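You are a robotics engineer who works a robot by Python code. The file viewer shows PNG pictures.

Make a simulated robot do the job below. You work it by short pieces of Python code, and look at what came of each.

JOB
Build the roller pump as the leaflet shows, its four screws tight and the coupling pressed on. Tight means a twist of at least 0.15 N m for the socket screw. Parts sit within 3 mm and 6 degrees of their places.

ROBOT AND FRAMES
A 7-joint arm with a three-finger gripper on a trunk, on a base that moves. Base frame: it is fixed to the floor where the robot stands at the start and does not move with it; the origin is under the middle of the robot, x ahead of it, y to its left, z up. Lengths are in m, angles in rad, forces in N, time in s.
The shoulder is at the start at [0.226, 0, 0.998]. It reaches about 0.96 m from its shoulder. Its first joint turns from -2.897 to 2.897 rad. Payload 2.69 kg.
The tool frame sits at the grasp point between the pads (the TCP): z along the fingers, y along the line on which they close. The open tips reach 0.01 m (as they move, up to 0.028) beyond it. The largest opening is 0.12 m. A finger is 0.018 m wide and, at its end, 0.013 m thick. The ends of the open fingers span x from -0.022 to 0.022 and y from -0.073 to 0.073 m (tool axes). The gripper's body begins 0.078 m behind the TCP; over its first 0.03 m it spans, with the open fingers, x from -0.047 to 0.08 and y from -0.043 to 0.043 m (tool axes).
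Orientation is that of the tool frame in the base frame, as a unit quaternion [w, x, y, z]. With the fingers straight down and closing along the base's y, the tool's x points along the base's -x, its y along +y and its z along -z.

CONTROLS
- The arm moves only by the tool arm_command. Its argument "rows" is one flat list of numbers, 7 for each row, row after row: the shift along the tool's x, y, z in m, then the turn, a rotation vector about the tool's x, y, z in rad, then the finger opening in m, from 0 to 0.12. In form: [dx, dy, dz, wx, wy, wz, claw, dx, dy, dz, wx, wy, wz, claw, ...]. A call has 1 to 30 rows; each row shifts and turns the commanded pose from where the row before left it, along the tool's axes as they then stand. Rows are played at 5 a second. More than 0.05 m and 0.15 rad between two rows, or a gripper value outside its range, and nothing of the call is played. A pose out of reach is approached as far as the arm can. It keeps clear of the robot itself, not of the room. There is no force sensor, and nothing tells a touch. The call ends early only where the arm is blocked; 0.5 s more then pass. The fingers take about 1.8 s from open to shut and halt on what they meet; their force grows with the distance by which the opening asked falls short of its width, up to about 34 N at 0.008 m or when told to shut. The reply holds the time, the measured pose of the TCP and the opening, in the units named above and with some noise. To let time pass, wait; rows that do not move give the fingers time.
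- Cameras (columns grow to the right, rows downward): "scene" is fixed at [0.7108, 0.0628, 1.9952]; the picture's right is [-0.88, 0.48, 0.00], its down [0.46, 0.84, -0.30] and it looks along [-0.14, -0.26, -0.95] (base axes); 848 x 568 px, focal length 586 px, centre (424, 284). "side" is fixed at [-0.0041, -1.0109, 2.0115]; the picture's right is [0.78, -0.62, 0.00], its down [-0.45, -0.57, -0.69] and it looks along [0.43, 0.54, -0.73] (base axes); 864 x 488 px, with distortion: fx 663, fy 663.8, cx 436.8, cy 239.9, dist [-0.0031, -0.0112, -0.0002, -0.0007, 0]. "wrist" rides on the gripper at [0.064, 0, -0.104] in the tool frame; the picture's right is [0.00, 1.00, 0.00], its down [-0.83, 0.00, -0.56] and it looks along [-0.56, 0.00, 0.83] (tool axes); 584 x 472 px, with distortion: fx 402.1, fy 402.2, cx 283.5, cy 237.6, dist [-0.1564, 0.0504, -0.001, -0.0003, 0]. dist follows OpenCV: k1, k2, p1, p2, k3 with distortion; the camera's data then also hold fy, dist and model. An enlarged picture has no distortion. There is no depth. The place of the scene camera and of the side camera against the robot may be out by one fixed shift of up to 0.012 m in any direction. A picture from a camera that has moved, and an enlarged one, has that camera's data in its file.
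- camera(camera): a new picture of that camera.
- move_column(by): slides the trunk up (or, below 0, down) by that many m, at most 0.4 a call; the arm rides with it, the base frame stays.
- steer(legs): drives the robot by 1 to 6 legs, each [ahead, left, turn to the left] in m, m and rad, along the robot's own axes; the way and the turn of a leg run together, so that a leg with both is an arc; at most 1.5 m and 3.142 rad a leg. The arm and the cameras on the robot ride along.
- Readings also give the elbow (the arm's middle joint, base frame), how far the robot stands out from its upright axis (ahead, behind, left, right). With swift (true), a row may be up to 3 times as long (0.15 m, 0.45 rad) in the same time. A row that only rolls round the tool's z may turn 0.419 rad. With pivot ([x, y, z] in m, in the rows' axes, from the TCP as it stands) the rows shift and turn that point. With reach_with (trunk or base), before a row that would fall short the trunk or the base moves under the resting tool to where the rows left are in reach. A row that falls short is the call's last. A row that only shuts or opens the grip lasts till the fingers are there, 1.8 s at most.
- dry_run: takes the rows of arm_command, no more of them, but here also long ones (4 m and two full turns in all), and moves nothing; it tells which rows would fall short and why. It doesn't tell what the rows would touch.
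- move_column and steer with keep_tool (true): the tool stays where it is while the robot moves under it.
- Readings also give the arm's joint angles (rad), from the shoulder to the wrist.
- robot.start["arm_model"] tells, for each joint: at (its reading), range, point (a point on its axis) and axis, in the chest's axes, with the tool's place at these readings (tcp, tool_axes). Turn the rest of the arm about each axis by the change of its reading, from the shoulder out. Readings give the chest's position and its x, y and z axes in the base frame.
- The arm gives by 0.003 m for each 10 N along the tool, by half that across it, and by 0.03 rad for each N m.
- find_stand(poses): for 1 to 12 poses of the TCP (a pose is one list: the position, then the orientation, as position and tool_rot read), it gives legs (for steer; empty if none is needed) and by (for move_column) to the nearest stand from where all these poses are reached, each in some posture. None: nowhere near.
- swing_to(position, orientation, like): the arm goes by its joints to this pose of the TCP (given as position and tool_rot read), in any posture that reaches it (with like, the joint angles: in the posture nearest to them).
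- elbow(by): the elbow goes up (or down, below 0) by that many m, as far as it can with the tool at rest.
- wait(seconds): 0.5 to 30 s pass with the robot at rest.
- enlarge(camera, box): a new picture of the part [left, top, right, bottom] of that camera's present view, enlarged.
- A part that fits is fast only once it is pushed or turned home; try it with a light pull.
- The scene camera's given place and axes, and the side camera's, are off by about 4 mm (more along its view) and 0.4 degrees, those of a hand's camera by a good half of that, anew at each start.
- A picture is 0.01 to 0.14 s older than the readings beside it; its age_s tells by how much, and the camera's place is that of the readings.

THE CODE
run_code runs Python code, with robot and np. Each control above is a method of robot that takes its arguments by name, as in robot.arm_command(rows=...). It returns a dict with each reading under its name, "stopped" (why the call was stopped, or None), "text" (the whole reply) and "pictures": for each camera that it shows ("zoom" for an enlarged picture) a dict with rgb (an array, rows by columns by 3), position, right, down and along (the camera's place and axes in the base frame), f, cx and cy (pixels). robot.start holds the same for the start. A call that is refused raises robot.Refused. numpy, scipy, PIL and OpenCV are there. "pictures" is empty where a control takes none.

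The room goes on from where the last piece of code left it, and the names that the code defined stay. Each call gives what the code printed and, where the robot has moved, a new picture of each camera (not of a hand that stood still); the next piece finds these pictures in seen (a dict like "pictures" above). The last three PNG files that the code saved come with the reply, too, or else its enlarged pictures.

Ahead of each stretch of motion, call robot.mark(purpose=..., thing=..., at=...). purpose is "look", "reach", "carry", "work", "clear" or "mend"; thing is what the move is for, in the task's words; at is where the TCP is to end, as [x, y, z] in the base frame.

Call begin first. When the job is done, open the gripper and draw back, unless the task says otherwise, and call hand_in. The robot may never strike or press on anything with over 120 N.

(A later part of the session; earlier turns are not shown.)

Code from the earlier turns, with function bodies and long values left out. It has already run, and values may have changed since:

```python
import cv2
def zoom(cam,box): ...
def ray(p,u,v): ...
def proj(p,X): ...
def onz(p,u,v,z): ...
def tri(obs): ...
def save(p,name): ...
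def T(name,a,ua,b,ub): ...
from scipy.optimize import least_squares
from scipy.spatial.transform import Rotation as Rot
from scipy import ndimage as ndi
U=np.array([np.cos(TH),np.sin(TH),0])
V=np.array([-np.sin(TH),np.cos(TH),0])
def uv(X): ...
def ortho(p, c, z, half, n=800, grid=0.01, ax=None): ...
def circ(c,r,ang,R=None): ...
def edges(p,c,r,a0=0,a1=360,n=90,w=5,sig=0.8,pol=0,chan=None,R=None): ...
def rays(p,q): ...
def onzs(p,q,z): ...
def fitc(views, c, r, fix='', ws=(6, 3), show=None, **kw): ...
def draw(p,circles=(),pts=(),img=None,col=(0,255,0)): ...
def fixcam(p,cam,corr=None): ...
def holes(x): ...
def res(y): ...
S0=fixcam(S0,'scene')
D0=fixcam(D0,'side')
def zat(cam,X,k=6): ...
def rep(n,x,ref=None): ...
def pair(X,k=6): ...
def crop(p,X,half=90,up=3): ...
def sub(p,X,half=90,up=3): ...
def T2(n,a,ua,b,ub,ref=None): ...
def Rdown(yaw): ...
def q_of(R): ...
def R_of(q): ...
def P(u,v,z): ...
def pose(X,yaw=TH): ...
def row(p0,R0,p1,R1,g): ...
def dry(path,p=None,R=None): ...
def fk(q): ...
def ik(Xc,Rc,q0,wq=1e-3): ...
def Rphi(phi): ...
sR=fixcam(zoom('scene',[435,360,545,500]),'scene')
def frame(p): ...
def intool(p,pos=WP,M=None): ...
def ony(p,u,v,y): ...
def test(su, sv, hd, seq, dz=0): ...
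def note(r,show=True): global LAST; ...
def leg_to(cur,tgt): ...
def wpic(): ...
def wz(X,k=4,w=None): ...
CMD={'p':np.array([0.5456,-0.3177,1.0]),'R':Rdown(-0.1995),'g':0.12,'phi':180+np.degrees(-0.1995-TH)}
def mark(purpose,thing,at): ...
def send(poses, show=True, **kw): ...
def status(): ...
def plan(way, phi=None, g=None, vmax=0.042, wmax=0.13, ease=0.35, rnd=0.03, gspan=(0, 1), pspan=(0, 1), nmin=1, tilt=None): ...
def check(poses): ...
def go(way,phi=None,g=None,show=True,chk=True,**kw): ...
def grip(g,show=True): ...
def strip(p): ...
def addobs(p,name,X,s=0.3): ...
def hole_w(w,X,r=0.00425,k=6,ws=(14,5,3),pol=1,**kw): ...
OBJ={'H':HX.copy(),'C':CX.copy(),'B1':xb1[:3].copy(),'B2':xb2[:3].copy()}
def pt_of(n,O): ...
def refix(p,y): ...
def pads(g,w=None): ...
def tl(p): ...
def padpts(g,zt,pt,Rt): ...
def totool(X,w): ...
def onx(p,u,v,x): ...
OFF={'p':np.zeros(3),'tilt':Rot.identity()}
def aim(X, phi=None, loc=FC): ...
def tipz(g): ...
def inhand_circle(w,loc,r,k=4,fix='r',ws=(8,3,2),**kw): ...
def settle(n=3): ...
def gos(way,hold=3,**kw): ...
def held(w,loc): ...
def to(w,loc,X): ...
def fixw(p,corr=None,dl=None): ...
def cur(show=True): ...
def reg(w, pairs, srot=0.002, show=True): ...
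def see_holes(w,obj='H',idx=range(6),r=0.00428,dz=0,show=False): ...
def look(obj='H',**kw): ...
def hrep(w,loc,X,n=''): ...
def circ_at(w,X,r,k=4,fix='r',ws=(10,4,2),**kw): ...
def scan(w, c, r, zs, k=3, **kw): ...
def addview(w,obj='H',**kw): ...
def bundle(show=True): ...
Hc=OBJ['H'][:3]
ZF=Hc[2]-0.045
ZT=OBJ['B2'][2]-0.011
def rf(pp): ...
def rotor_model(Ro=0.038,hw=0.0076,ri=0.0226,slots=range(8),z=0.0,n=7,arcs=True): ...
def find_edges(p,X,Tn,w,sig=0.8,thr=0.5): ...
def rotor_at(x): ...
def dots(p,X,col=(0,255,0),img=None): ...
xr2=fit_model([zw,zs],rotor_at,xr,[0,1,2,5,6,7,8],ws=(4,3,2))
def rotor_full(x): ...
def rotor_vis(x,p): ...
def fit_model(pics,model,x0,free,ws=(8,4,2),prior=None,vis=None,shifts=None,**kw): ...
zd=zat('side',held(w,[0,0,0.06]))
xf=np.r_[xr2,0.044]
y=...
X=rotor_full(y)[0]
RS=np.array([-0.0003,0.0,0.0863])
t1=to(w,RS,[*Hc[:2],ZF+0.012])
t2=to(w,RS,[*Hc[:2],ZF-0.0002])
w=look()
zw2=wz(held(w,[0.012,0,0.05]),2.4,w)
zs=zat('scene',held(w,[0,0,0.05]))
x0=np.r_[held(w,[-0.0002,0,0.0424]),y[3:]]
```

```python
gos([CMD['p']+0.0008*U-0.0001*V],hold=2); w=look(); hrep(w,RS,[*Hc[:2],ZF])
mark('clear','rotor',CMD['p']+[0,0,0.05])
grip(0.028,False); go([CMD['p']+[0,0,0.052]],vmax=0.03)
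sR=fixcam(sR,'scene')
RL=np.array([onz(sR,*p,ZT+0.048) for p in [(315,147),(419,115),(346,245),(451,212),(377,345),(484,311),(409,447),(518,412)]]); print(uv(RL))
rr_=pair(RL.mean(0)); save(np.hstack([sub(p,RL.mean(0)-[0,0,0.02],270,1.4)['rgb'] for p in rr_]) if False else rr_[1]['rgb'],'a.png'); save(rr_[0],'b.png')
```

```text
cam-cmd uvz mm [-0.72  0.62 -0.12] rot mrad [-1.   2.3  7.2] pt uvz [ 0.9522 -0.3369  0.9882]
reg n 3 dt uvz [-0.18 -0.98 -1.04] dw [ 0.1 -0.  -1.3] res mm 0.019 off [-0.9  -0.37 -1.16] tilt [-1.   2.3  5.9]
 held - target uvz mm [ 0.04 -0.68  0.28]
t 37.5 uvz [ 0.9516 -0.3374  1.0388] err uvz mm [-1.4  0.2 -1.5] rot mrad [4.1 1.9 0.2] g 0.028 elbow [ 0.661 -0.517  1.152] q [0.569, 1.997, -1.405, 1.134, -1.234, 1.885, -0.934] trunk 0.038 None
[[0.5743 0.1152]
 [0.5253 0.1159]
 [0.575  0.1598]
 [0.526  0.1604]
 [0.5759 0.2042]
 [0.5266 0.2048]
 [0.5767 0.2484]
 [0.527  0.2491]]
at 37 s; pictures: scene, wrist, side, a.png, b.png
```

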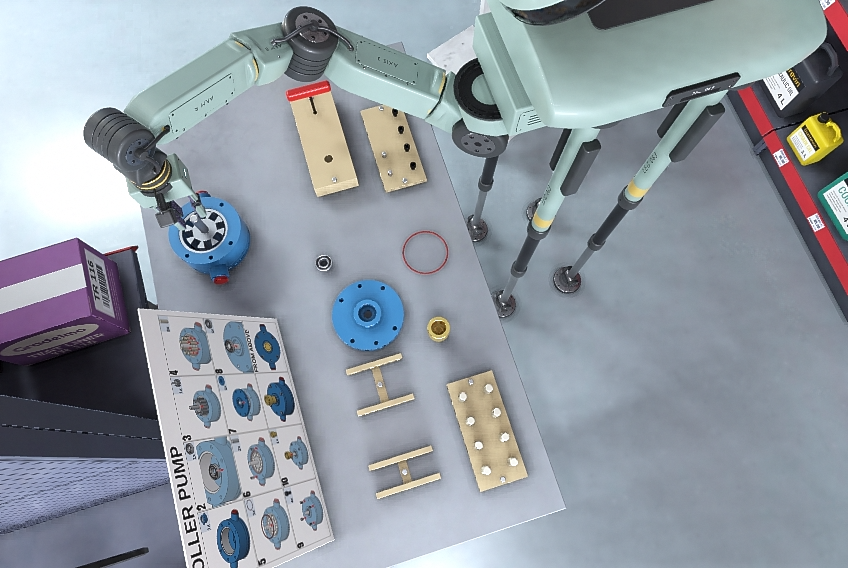

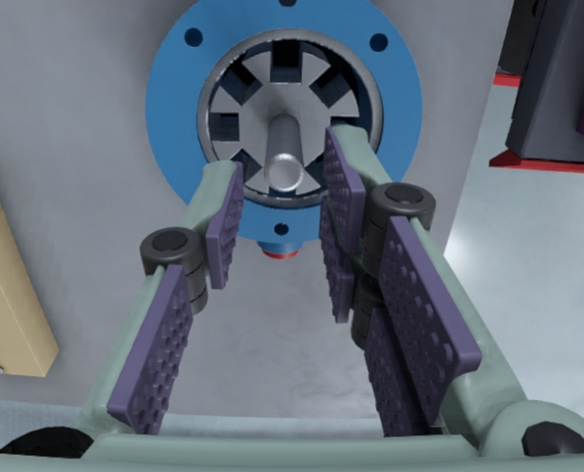

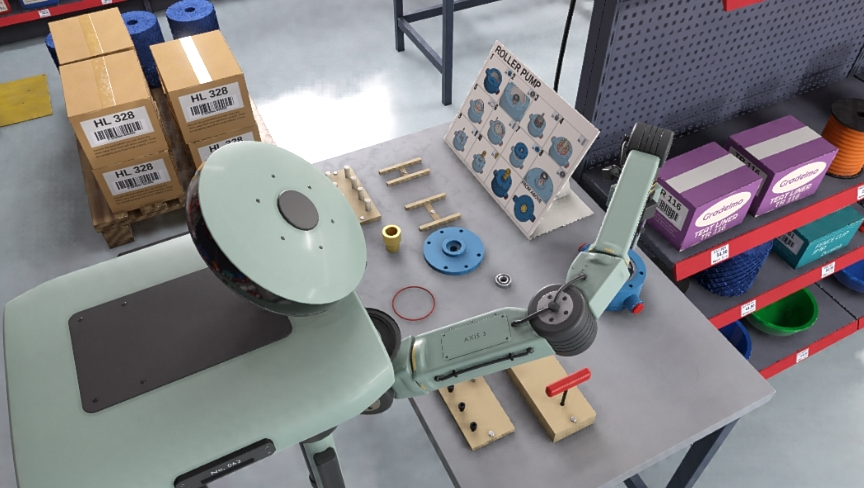

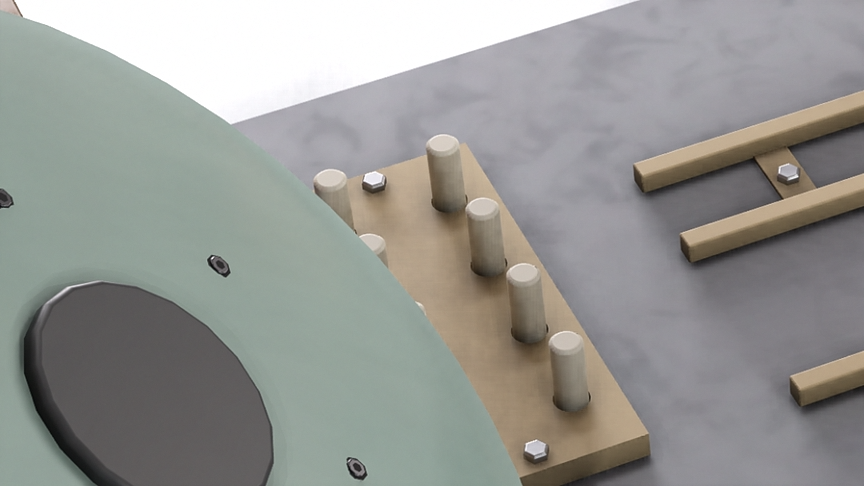

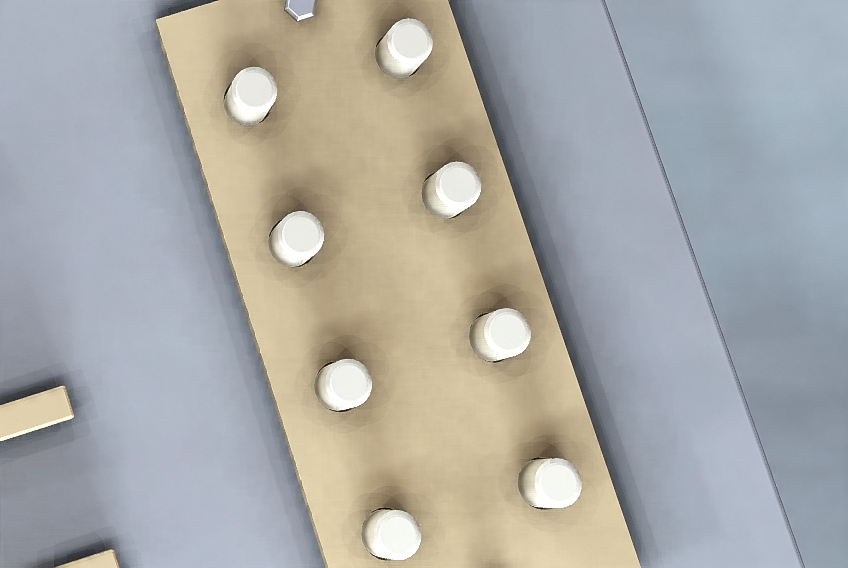

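```python
for a,b in [((254,87),(566,341)),((300,233),(523,273)),((347,381),(483,207)),((396,533),(443,143))]:
    X=T2('roller',rr_[0],a,rr_[1],b); x=rep('  fit',fitc(rr_,X,0.0053,ws=(3,2)))
T2('plate',rr_[0],(157,19),rr_[1],(648,436)); print(ZT)
print('dia',np.linalg.norm(onz(rr_[1],551,370,0.91)-onz(rr_[1],585,370,0.91)), (585-551)/rr_[1]['f']*((X-rr_[1]['position'])@rr_[1]['along']))
def rotor_now(w=None,x0=None):
    zs=zat('scene',Hc); x0=np.r_[Hc-[0,0,0.001],0,0,-0.2,0.03785,0.0076,0.0227] if x0 is None else x0
    x=fit_model([zs],rotor_at,x0,[0,1,5],ws=(5,3,2)); print('rotor uv',np.round(1000*uv(x[:3]-Hc),2),'yaw deg',np.round(np.degrees(x[5]-OBJ['H'][3]),2),fit_model.err,fit_model.n); return x,zs
RO,zs=rotor_now(); save(dots(zs,rotor_at(RO)[0]),'a.png')
```

```text
roller [585.   -3.  923.6] 0.15 
  fit [584.7   -2.98 924.48   5.88] err 0.134 
roller [594.5  41.3 923.2] 0.02 
  fit [594.71  41.45 923.64   5.54] err 0.133 
roller [604.2  85.  923.3] 0.09 
  fit [603.66  85.16 924.14   5.64] err 0.13 
roller [613.6 129.  923.5] 0.06 
  fit [613.13 129.24 924.     5.52] err 0.106 
plate [597.3 -38.4 890. ] 0.22 
0.8790427761249585
dia 0.013629749768759513 0.014271522043045794
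rotor uv [ 0.1  -0.47] yaw deg -0.24 0.24060753152379413 205
at 37 s; pictures: a.png
```

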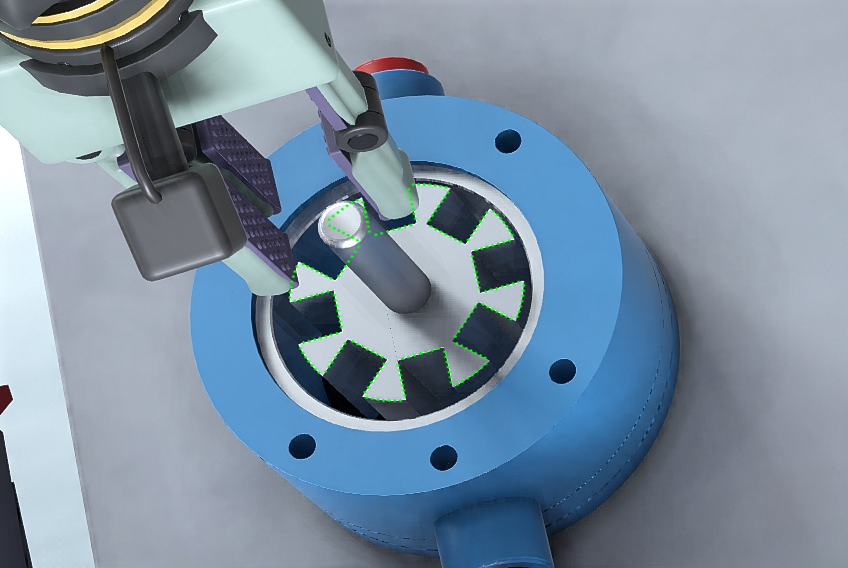

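```python
ZRL=0.9235
RL=np.array([onz(sR,*p,ZRL) for p in [(315,147),(419,115),(346,245),(451,212),(377,345),(484,311),(409,447),(518,412)]]); print(uv(RL))
def cyl_model(p,r,L,ch,top=True,bottom=True):
    # x: centre of top, tilt x, tilt y (base axes); outlines as seen by camera p
    def m(x):
        M=Rot.from_rotvec([x[3],x[4],0]).as_matrix(); ax=M[:,2]; c=np.array(x[:3]); rr=x[5] if len(x)>5 else r
        d=p['position']-c; d-=ax*(d@ax); D=np.linalg.norm(d); e1=d/D; e2=np.cross(ax,e1); a=np.arccos(rr/D); X=[];Tn=[]
        for sg in (1,-1):
            for s in np.linspace(ch+0.0005,L-ch-0.0005,24): X.append(c-ax*s+rr*(np.cos(a)*e1+sg*np.sin(a)*e2)); Tn.append(ax)
        if bottom:
            for t in np.linspace(-1.1,1.1,20): X.append(c-ax*(L-ch)+rr*(np.cos(t)*e1+np.sin(t)*e2)); Tn.append(-np.sin(t)*e1+np.cos(t)*e2)
        if top:
            for t in np.linspace(0,2*np.pi,30,endpoint=False): X.append(c+(rr-ch)*(np.cos(t)*e1+np.sin(t)*e2)); Tn.append(-np.sin(t)*e1+np.cos(t)*e2)
        return np.array(X),np.array(Tn)
    return m
OFF['p']=np.array([-0.0005,0,-0.001])
FC=np.array([-0.0003,0.0,0])
tg=aim(RL[0]+[0,0,0.028+0.004],phi=90); mark('reach','roller 1',tg-[0,0,0.017])
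w=gos([P(0.80,-0.19,1.04),[*tg[:2],1.0],tg],phi=90,g=0.026,rnd=[0.15,0.05],show=True)
z=wz(RL[0]-[0,0,0.012],5,w); m=cyl_model(z,0.007,0.033,0.0014,bottom=False); x=fit_model([z],m,np.r_[RL[0],0,0],[0,1],ws=(30,12,5,3),sig=1.5)
print(1000*totool(x[:3],w),1000*uv(x[:3]-RL[0]),fit_model.err,fit_model.n); save(dots(z,m(x)[0]),'a.png')
```

```text
[[0.5739 0.1149]
 [0.5248 0.1156]
 [0.5746 0.1597]
 [0.5255 0.1603]
 [0.5756 0.2042]
 [0.5261 0.2048]
 [0.5764 0.2485]
 [0.5265 0.2492]]
t 41.8 uvz [0.5745 0.1161 0.9562] err uvz mm [-0.3  1.6 -0.3] rot mrad [-1.5  1.3  1. ] g 0.0263 elbow [ 0.666 -0.23   1.149] q [-0.333, 1.99, -1.489, 1.555, -1.15, 1.651, 0.354] trunk 0.038 None
cam-cmd uvz mm [-1.46 -0.05 -0.95] rot mrad [-2.3  3.4  3.2] pt uvz [0.5734 0.1144 0.9555]
[-0.4511 -0.2988 32.0475] [-0.9786 -1.0715] 0.26808547210720834 59
at 42 s; pictures: scene, wrist, side, a.png
```

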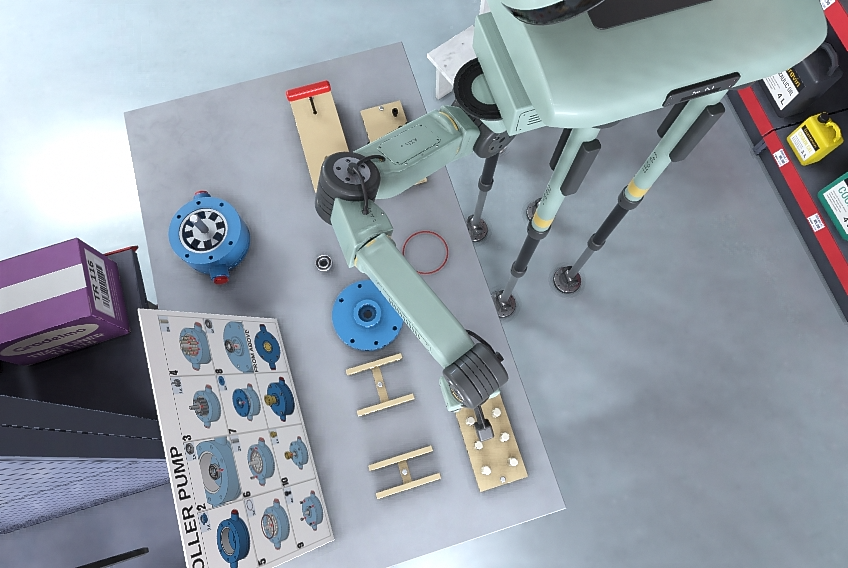

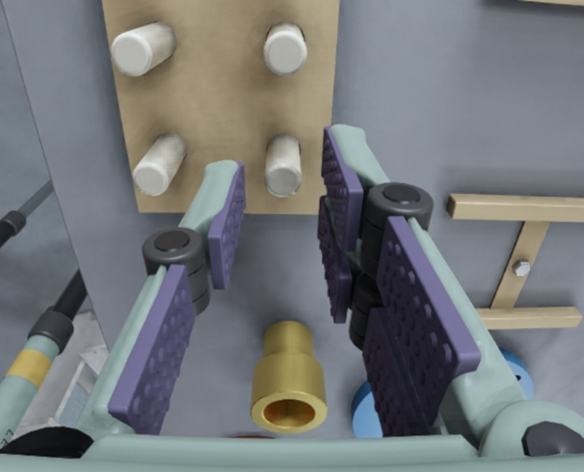

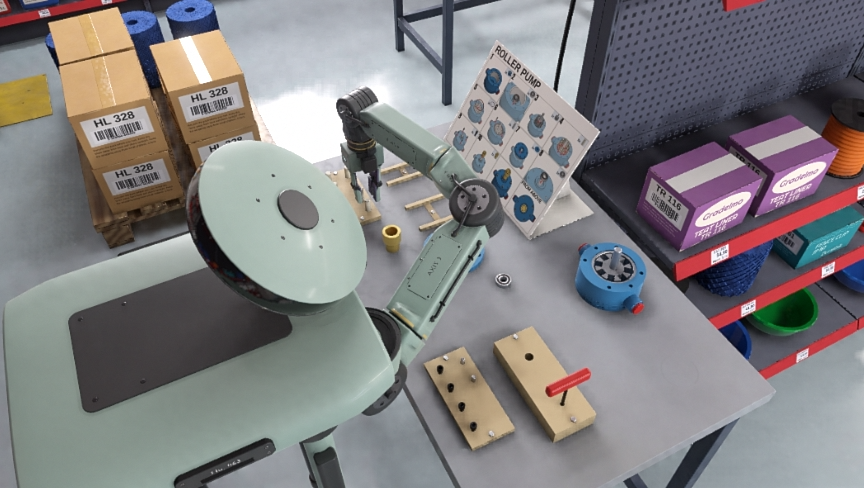

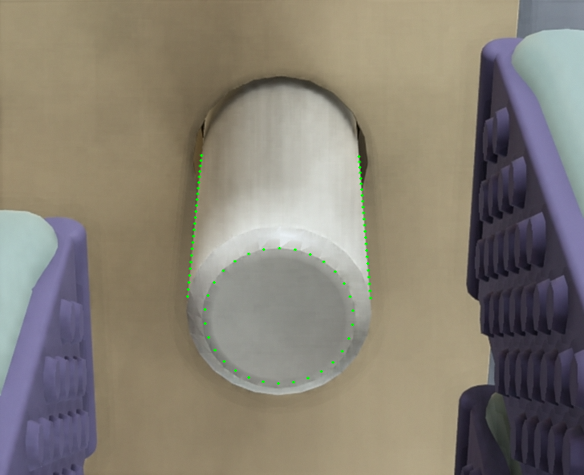

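```python
RACK_OFF=RL[0]+[0,0,0.032]-CMD['p']-(x[:3]-held(w,[FC[0],FC[1],0.032])); print(1000*RACK_OFF)
def roller_in_hand(w,zt=0.0145,name=None):
    c=held(w,[-0.0003,0.0002,zt]); z=wz(c-[0,0,0.016],5,w); m=cyl_model(z,0.007,0.044,0.0014)
    x0=np.r_[c,0,0]; pri=lambda x: np.r_[(x[2]-c[2])/0.0004,x[3:5]/0.01]
    x=fit_model([z],m,x0,[0,1,2,3,4],ws=(14,6,3),sig=1.5,prior=pri,thr=0.25)
    b=x[:3]+Rot.from_rotvec([x[3],x[4],0]).apply([0,0,-0.044])
    t_,b_=totool(x[:3],w),totool(b,w); print('roller top',np.round(1000*t_,2),'bottom',np.round(1000*b_,2),round(fit_model.err,2),fit_model.n)
    if name: save(dots(z,m(x)[0]),name)
    return t_,b_
def slot(al,r=0.0307): return np.r_[RO[:2]+r*np.array([np.cos(RO[5]+np.radians(al)),np.sin(RO[5]+np.radians(al))]),Hc[2]-0.001]
go([to(w,[FC[0],FC[1],0.0145],x[:3])],g=0.022,vmax=0.012,show=False); grip(0.006)
RB=np.array([-0.0003,0.0002,0.0585]); OFF['p']=np.array([-0.0006,0,-0.0014])
al,phi=90,90
tg=aim(slot(al)+[0,0,0.005],phi,RB); mark('carry','roller 1',tg-[0,0,0.033])
gos([CMD['p']+[0,0,0.075],P(0.80,-0.17,1.045),[*tg[:2],1.045],tg],phi=phi,rnd=[0.055,0.15,0.025],show=True)
w=look(); t_,b_=roller_in_hand(w,name='a.png'); hrep(w,b_,slot(al))
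```

```text
[-0.4495  0.7573 -0.9539]
t 43.6 uvz [0.5743 0.1152 0.9397] err uvz mm [-0.2  1.   0.7] rot mrad [-0.3  2.8  1. ] g 0.0132 elbow [ 0.672 -0.229  1.141] q [-0.33, 1.969, -1.508, 1.58, -1.169, 1.625, 0.363] trunk 0.038 None
t 48.1 uvz [ 0.9527 -0.3065  1.0095] err uvz mm [0.3 0.4 0.1] rot mrad [-0.3  2.8  2.5] g 0.0132 elbow [ 0.68  -0.507  1.119] q [0.52, 1.892, -1.332, 1.19, -1.344, 1.906, -0.824] trunk 0.038 None
cam-cmd uvz mm [-0.54  0.34 -1.25] rot mrad [-2.9  3.   6. ] pt uvz [ 0.9519 -0.3066  1.0082]
reg n 4 dt uvz [-0.12 -0.43 -0.01] dw [ 0.   0.6 -0.1] res mm 0.039 off [-0.66 -0.09 -1.27] tilt [-2.9  3.6  5.9]
roller top [-1.06  0.08 15.93] bottom [-0.81 -0.   59.93] 0.7 59
 held - target uvz mm [-0.49 -0.66  3.71]
at 48 s; pictures: scene, wrist, side, a.png
```

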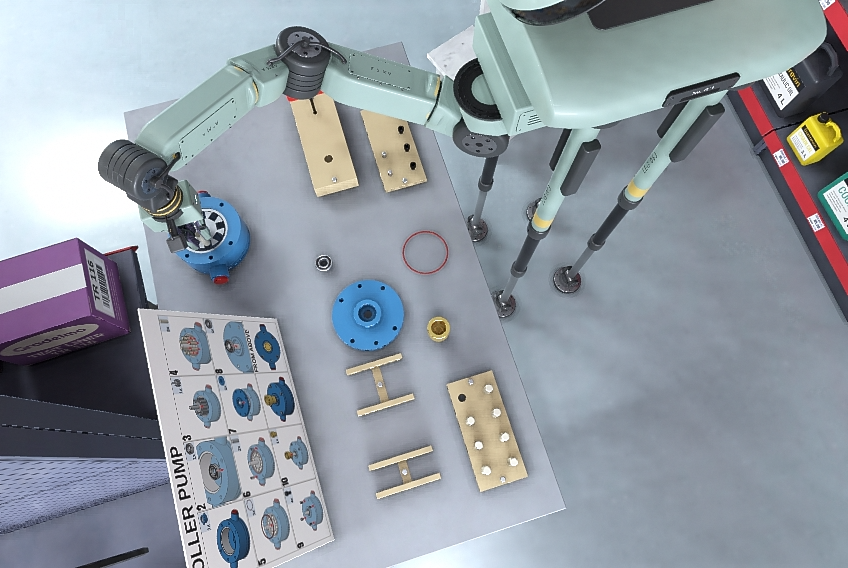

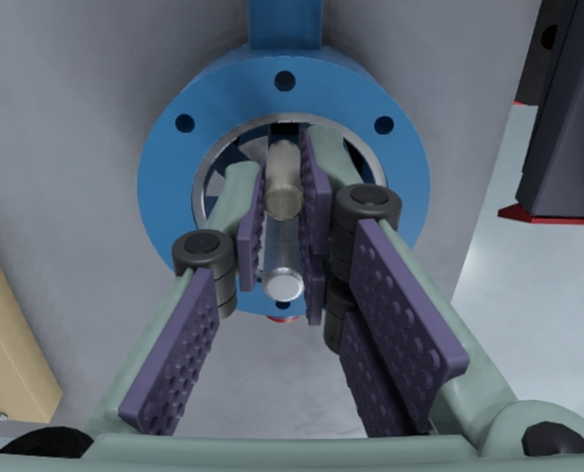

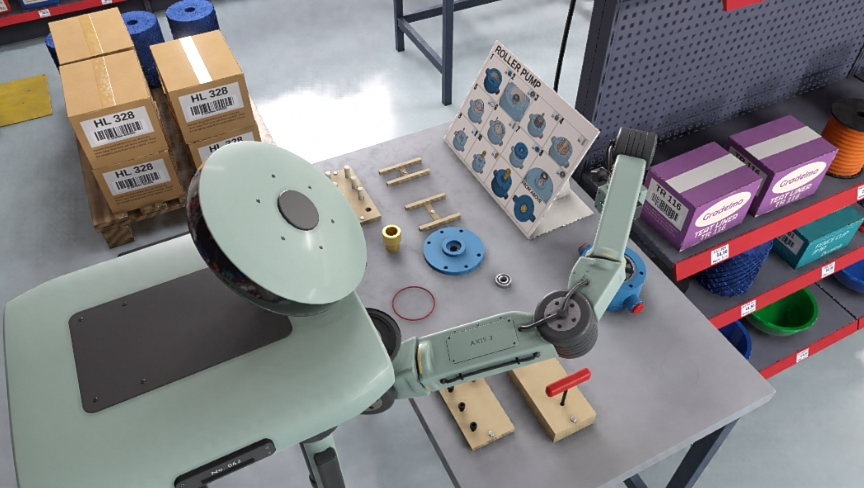

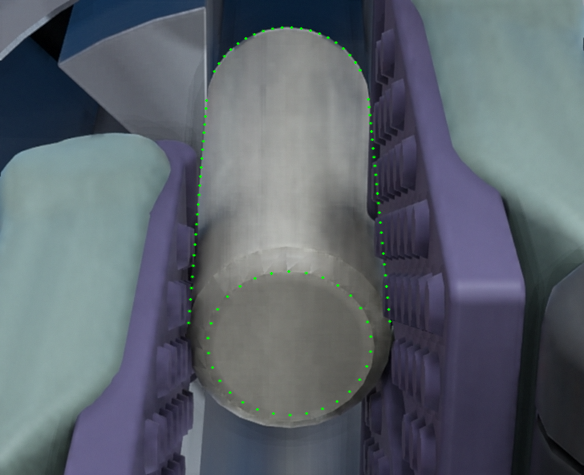

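```python
def insert_roller(w,b_,al):
    t1=to(w,b_,slot(al)+[0,0,0.001]); dz=w['pt'][2]-(Hc[2]+0.0015+0.028); t2=np.r_[t1[:2],CMD['p'][2]-dz]
    p1,_=plan([t1,t1-[0,0,0.005]],vmax=0.003,rnd=0.001,ease=0)
    last=p1[-1]; n=3; p2=[(last[0]+(t2-last[0])*s,last[1],last[2]) for s in (0.3,0.65,0.9,1.0,1.0)]
    send(p1+p2,False); cur(False); w=look(); return w
b_=np.array([-0.0006,0,0.0595])
w=insert_roller(w,b_,al); t2_,b2_=roller_in_hand(w,t_[2]-0.0005,name='a.png'); hrep(w,b2_,slot(al)); status()
```

```text
reg n 2 dt uvz [ 0.69 -0.81 -1.92] dw [-0.  -0.3 -0.6] res mm 0.003 off [-0.45  0.41 -1.05] tilt [-2.9  3.9  6.5]
roller top [-0.59 -0.42 13.88] bottom [-1.07  0.02 57.87] 1.25 37
 held - target uvz mm [  0.22   0.03 -27.15]
t 50.0 uvz [ 0.9528 -0.3047  0.9767] err uvz mm [-0.1  1.8  0.4] rot mrad [-0.3  2.8  2.5] g 0.0132 elbow [ 0.681 -0.522  1.102] q [0.543, 1.847, -1.354, 1.253, -1.365, 1.859, -0.799] trunk 0.038 None
at 50 s; pictures: scene, wrist, side, a.png
```

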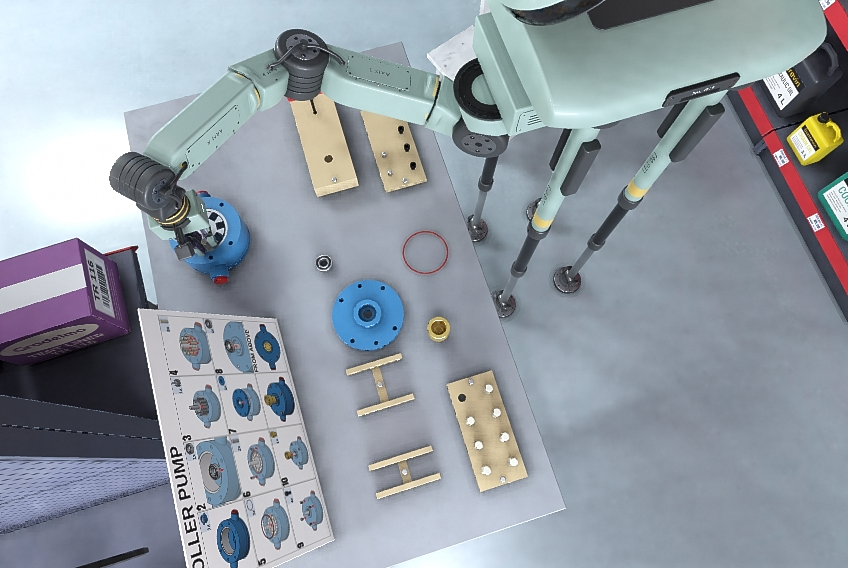

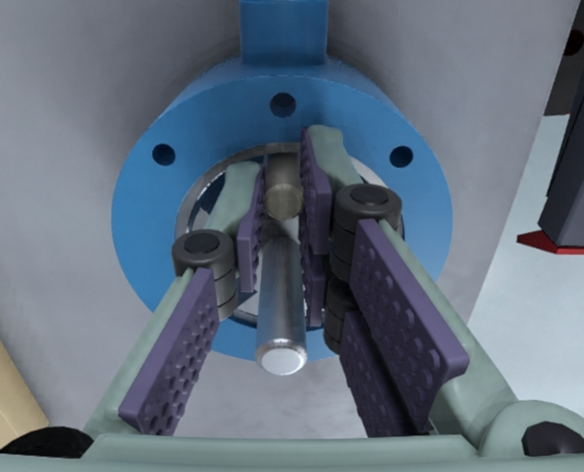

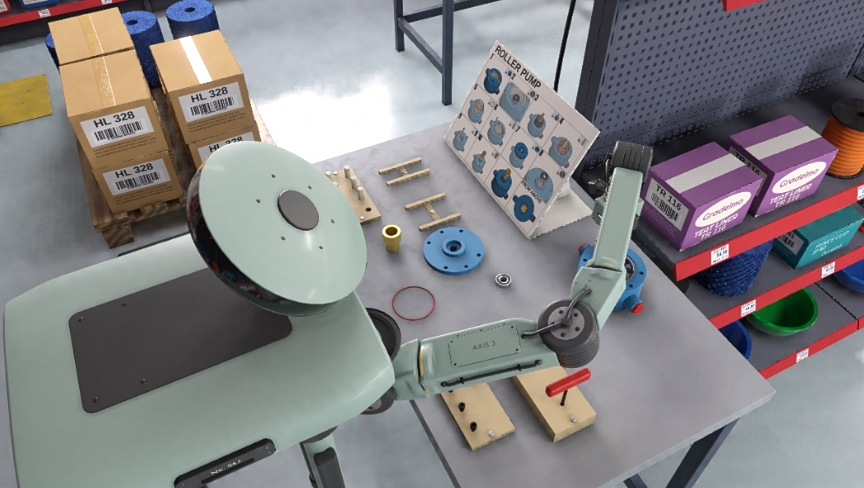

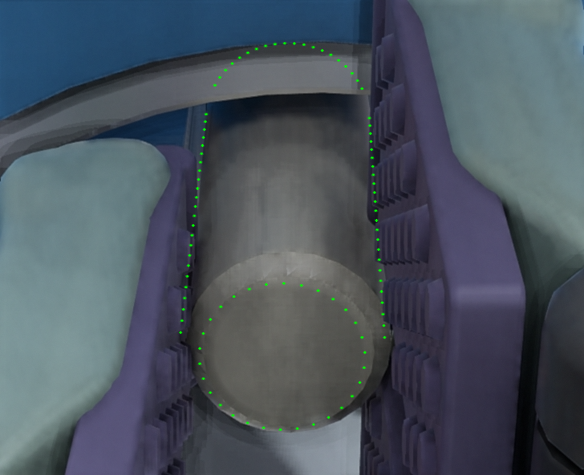

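```python
def release_roller(n):
    mark('clear','roller %d'%n,[*CMD['p'][:2],1.04])
    grip(0.021,False); go([[*CMD['p'][:2],1.04]],vmax=0.03,show=False)
release_roller(1); status()
RO,zs=rotor_now(x0=RO); save(sub(zs,Hc,160,2.5),'a.png')
```

```text
t 51.9 uvz [ 0.9509 -0.3057  1.0394] err uvz mm [-2.   0.9 -0.6] rot mrad [-0.3  2.8  2.5] g 0.0209 elbow [ 0.68  -0.496  1.134] q [0.49, 1.939, -1.319, 1.117, -1.326, 1.948, -0.852] trunk 0.038 None
rotor uv [ 0.1  -0.47] yaw deg -0.24 0.24133523648014704 190
Traceback (most recent call last):
  File "code44", line 6, in <module>
    RO,zs=rotor_now(x0=RO); save(sub(zs,Hc,160,2.5),'a.png')
                                 ~~~^^^^^^^^^^^^^^^
  File "code9", line 7, in sub
    u,v=proj(p,X)[0]; q=dict(p); q['rgb']=crop(p,X,half,up); q['f']=p['f']*up; q['cx']=(p['cx']+half-u)*up; q['cy']=(p['cy']+half-v)*up
                                          ~~~~^^^^^^^^^^^^^
  File "code9", line 5, in crop
    return cv2.warpAffine(p['rgb'],M,(2*half*up,2*half*up),flags=cv2.INTER_CUBIC)
           ~~~~~~~~~~~~~~^^^^^^^^^^^^^^^^^^^^^^^^^^^^^^^^^^^^^^^^^^^^^^^^^^^^^^^^
cv2.error: OpenCV(4.12.0) :-1: error: (-5:Bad argument) in function 'warpAffine'
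> Overload resolution failed:
>  - Can't parse 'dsize'. Sequence item with index 0 has a wrong type
>  - Can't parse 'dsize'. Sequence item with index 0 has a wrong type
at 52 s; pictures: scene, wrist, side, 371_zoom.png
```

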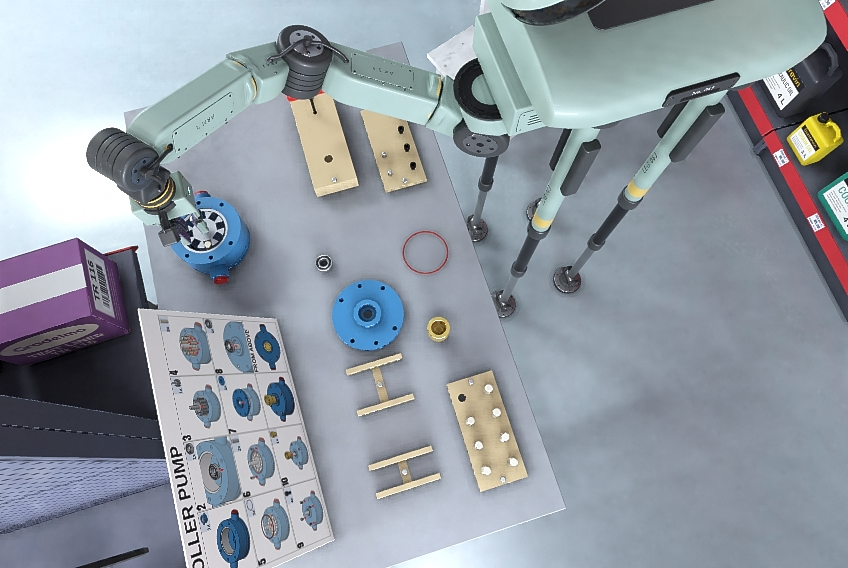

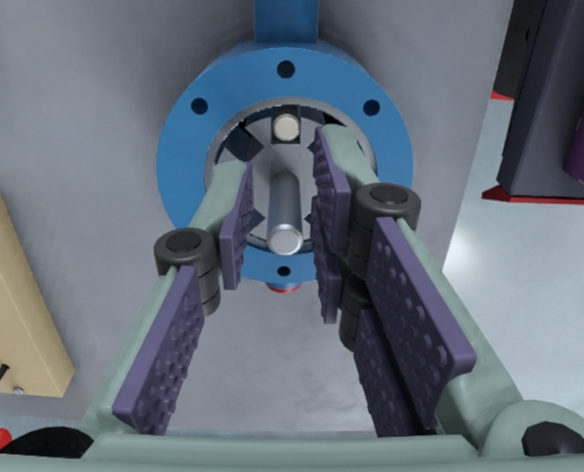

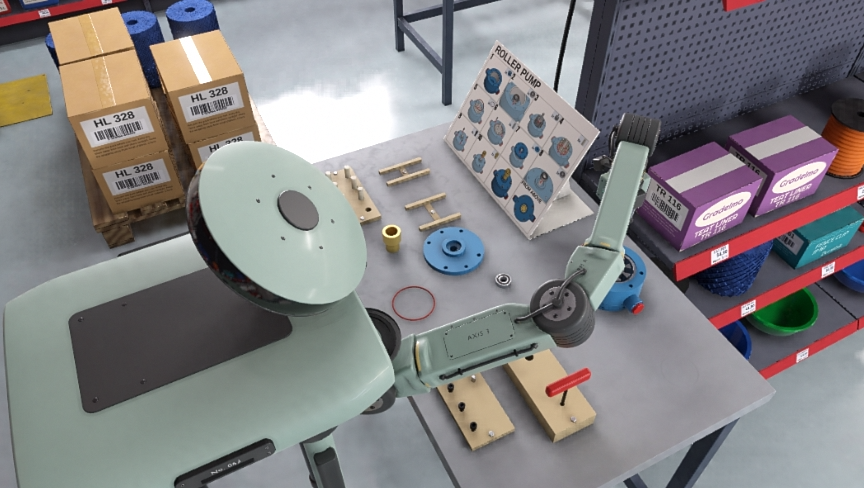

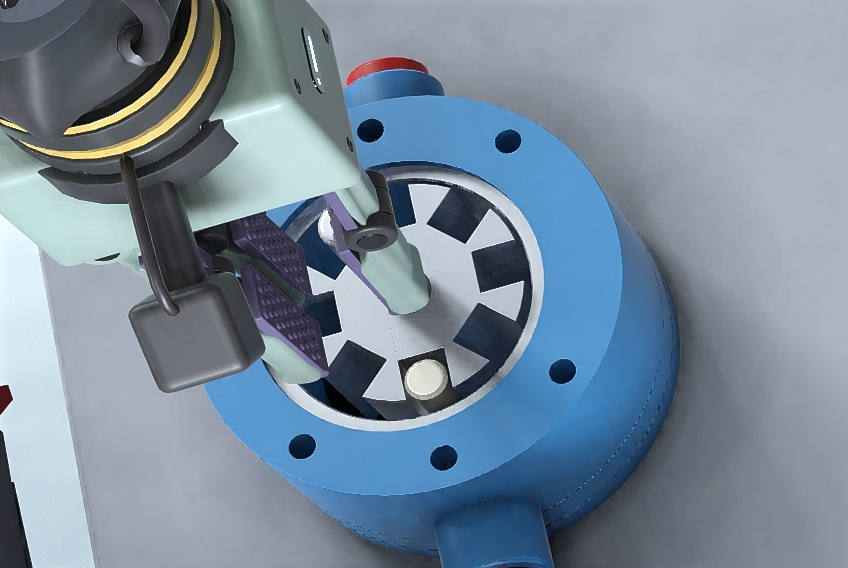

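```python
def crop(p,X,half=90,up=3):
    u,v=proj(p,X)[0]; M=np.array([[up,0,(half-u)*up],[0,up,(half-v)*up]],float); n=int(2*half*up)
    return cv2.warpAffine(p['rgb'],M,(n,n),flags=cv2.INTER_CUBIC)
# the leaflet's plane from its corners
La=onz(fixcam(S0,'scene'),333,540,ZT+0.005); Lb=onz(fixcam(S0,'scene'),277,317,ZT+0.005); Lc,_=tri([(fixcam(S0,'scene'),138,309),(fixcam(D0,'side'),599,131)])
ea=(Lb-La)/np.linalg.norm(Lb-La); eb=Lc-Lb; eb-=ea*(eb@ea); eb/=np.linalg.norm(eb); nn=np.cross(ea,eb)
def panel(px,half=0.05,n=800):
    o,d=ray(fixcam(S0,'scene'),*px); c=o+d*((La-o)@nn)/(d@nn); z=zat('scene',c)
    s=(np.arange(n)-(n-1)/2)*2*half/n; A,B=np.meshgrid(s,-s); Pp=c+A[...,None]*ea+B[...,None]*eb
    q=proj(z,Pp.reshape(-1,3)).reshape(n,n,2).astype(np.float32); return cv2.remap(z['rgb'],q[...,0],q[...,1],cv2.INTER_CUBIC)
save(np.hstack([panel((275,522),0.045),panel((261,463),0.045)]),'a.png'); save(np.hstack([panel((205,408),0.045),panel((194,347),0.045)]),'b.png'); save(np.hstack([panel((280,398),0.05),panel((267,346),0.05)]),'c.png')
```

```text
at 52 s; pictures: a.png, b.png, c.png
```

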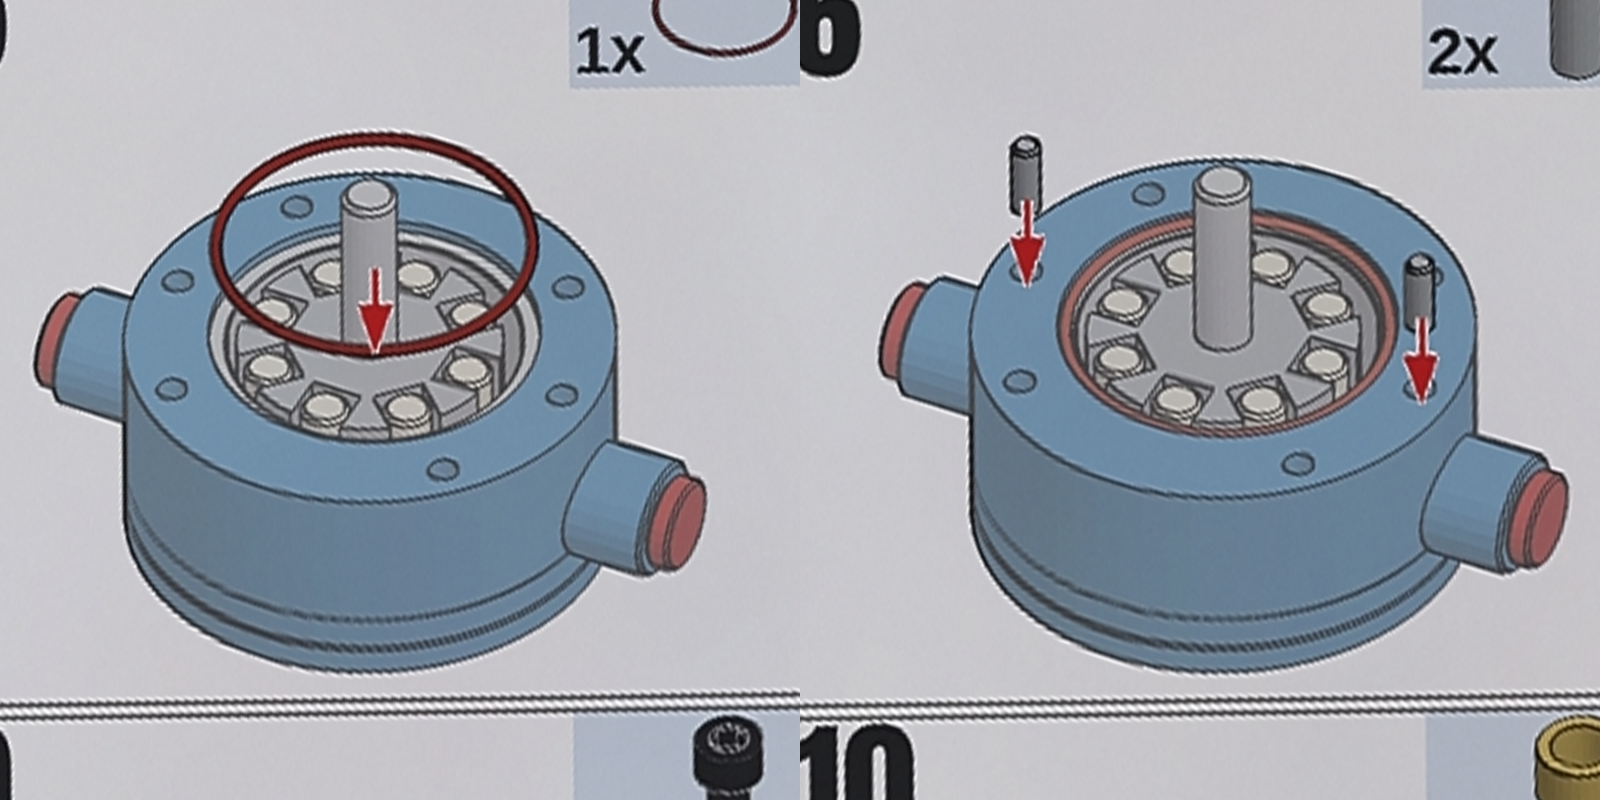

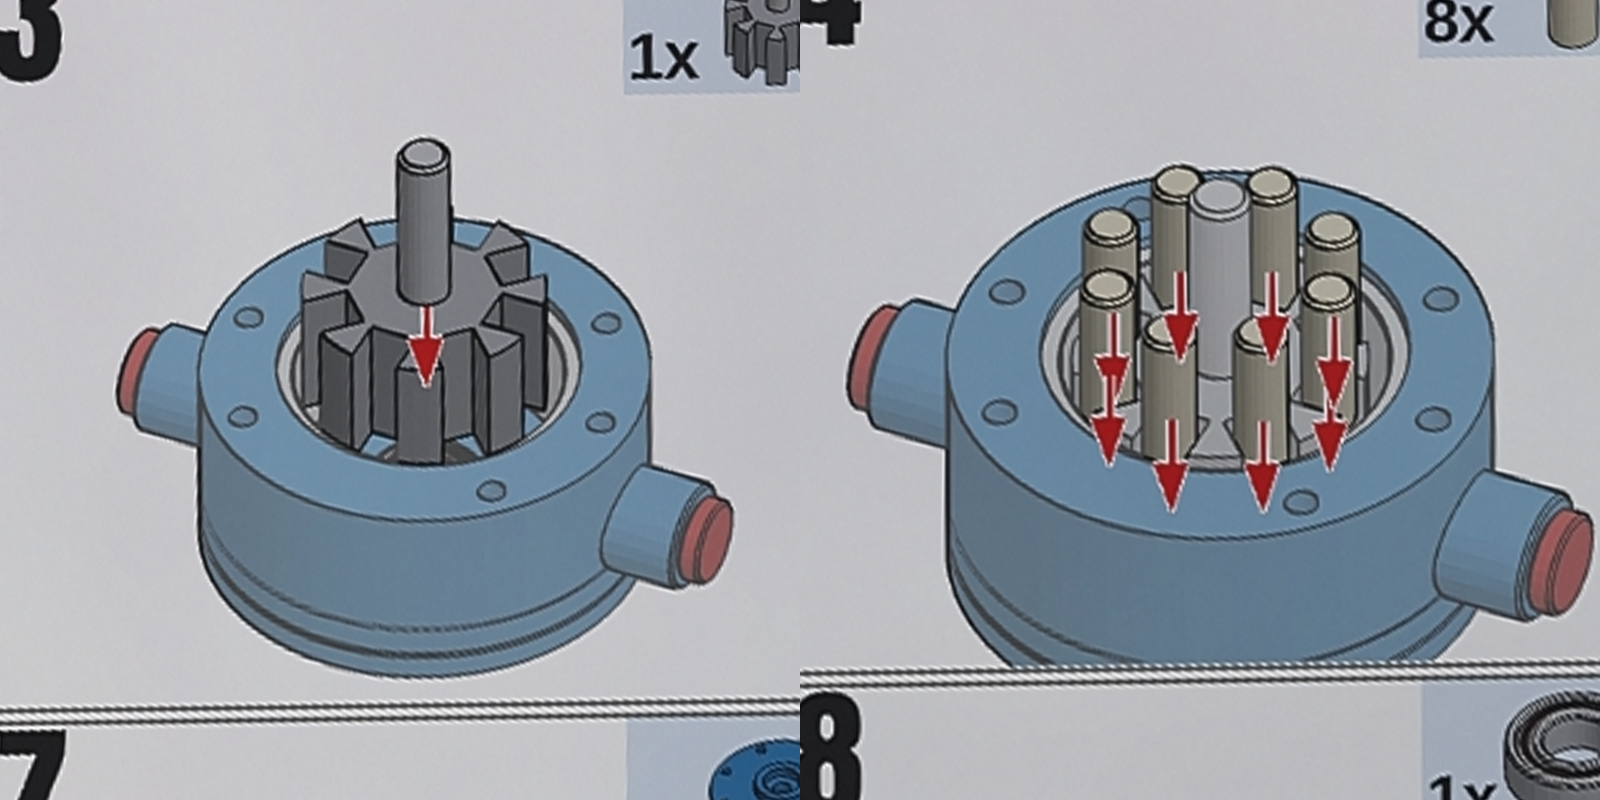

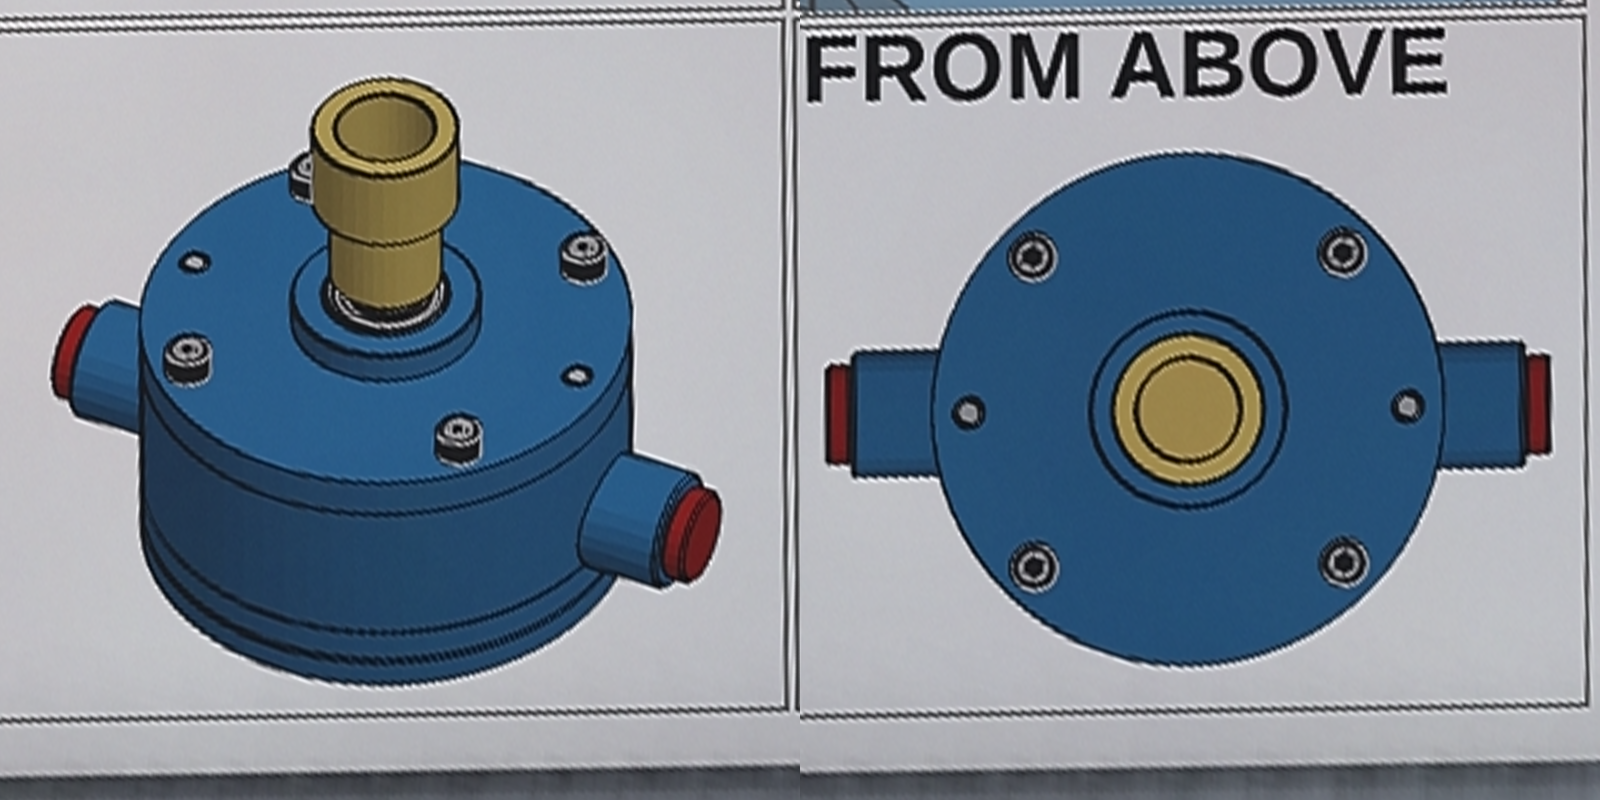

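```python
def pick_roller(i,phi,n):
    tg=RL[i]+[0,0,0.0143]-RACK_OFF; mark('reach','roller %d'%n,tg)
    w=gos([P(0.80,-0.19,1.04),[*tg[:2],1.005],tg],phi=phi,g=0.026,rnd=[0.15,0.045],hold=1)
    c=held(w,[0,0,0.0148]); z=wz(c-[0,0,0.012],5,w); m=cyl_model(z,0.007,0.028,0.0014,bottom=False); x=fit_model([z],m,np.r_[c,0,0],[0,1],ws=(35,14,6,3),sig=1.5)
    l=totool(x[:3],w); print('roller before grip',np.round(1000*l,2),round(fit_model.err,2),fit_model.n); im=dots(z,m(x)[0])
    if fit_model.n<35: save(im,'a.png'); raise RuntimeError('roller not found')
    if np.linalg.norm(l[:2]-FC[:2])>0.0018: go([to(w,[*FC[:2],l[2]],x[:3])],g=0.022,nmin=2,show=False)
    grip(0.006,False); print('grip',LAST['grip_width'])
    if not 0.011<LAST['grip_width']<0.016: raise RuntimeError('bad grip')
    return im
def carry_roller(al,phi,n):
    OFF['p']=np.array([-0.0005,0.0003,-0.0012]); zc=1.07 if al in (0,-45,-90) else 1.045
    tg=aim(slot(al)+[0,0,0.005],phi,[-0.0006,0,0.059]); mark('carry','roller %d'%n,tg-[0,0,0.033])
    gos([CMD['p']+[0,0,0.075],P(0.80,-0.17,zc-0.005),[*tg[:2],zc],tg],phi=phi,rnd=[0.055,0.15,0.018 if zc>1.05 else 0.022],pspan=(0.05,0.8),hold=2,show=True)
    w=look(); t_,b_=roller_in_hand(w,0.015,name='b.png'); hrep(w,b_,slot(al)); return w,t_,b_
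def seat_roller(w,t_,b_,al,n):
    global RO
    if fit_model.n<35 or np.linalg.norm(b_[:2]-[-0.0006,0])>0.0012 or abs(b_[2]-0.059)>0.0025: raise RuntimeError('roller odd in hand')
    bb=np.r_[(b_[0]-0.0005)/2,b_[1],b_[2]]
    c=held(w,t_); z0=wz(c,5,w)
    w=insert_roller(w,bb,al); hrep(w,bb,slot(al)); status()
    if abs(OFF['p'][2]+0.0012)>0.002: raise RuntimeError('arm held up')
    z1=wz(held(w,t_),5,w); return np.hstack([z0['rgb'],z1['rgb']])
im=pick_roller(1,90,2); w,t_,b_=carry_roller(45,90,2); save(seat_roller(w,t_,b_,45,2),'c.png')
```

```text
cam-cmd uvz mm [-1.3   0.02 -0.89] rot mrad [-5.6  0.9  2.3] pt uvz [0.5241 0.115  0.9379]
roller before grip [-0.5  -0.86 14.8 ] 0.23 55
grip 0.0129
t 61.8 uvz [ 0.974  -0.3142  1.0101] err uvz mm [-0.3  1.8  0.4] rot mrad [-2.8 -0.3 -1.9] g 0.0129 elbow [ 0.689 -0.497  1.116] q [0.471, 1.876, -1.325, 1.073, -1.408, 1.927, -0.899] trunk 0.038 None
cam-cmd uvz mm [-0.28  0.31 -0.73] rot mrad [-4.9 -1.   2.2] pt uvz [ 0.974  -0.3157  1.009 ]
reg n 4 dt uvz [ 0.34 -0.26 -0.12] dw [-1.6  1.1  0.3] res mm 0.028 off [ 0.07  0.05 -0.85] tilt [-6.5  0.2  2.5]
roller top [-0.19  0.08 15.27] bottom [-0.04 -0.51 59.26] 0.63 51
 held - target uvz mm [0.1  0.03 5.09]
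reg n 3 dt uvz [-0.24 -0.49  0.07] dw [0.1 0.3 0.4] res mm 0.016 off [-0.58  0.38 -1.32] tilt [-6.2  0.2  2.7]
 held - target uvz mm [ -0.64   0.35 -29.23]
t 63.7 uvz [ 0.9734 -0.3144  0.9753] err uvz mm [-0.7  1.4 -0.6] rot mrad [-1.3 -1.5 -1.9] g 0.0129 elbow [ 0.684 -0.512  1.108] q [0.51, 1.861, -1.395, 1.154, -1.372, 1.845, -0.871] trunk 0.038 None
at 64 s; pictures: scene, wrist, side, b.png, c.png
```

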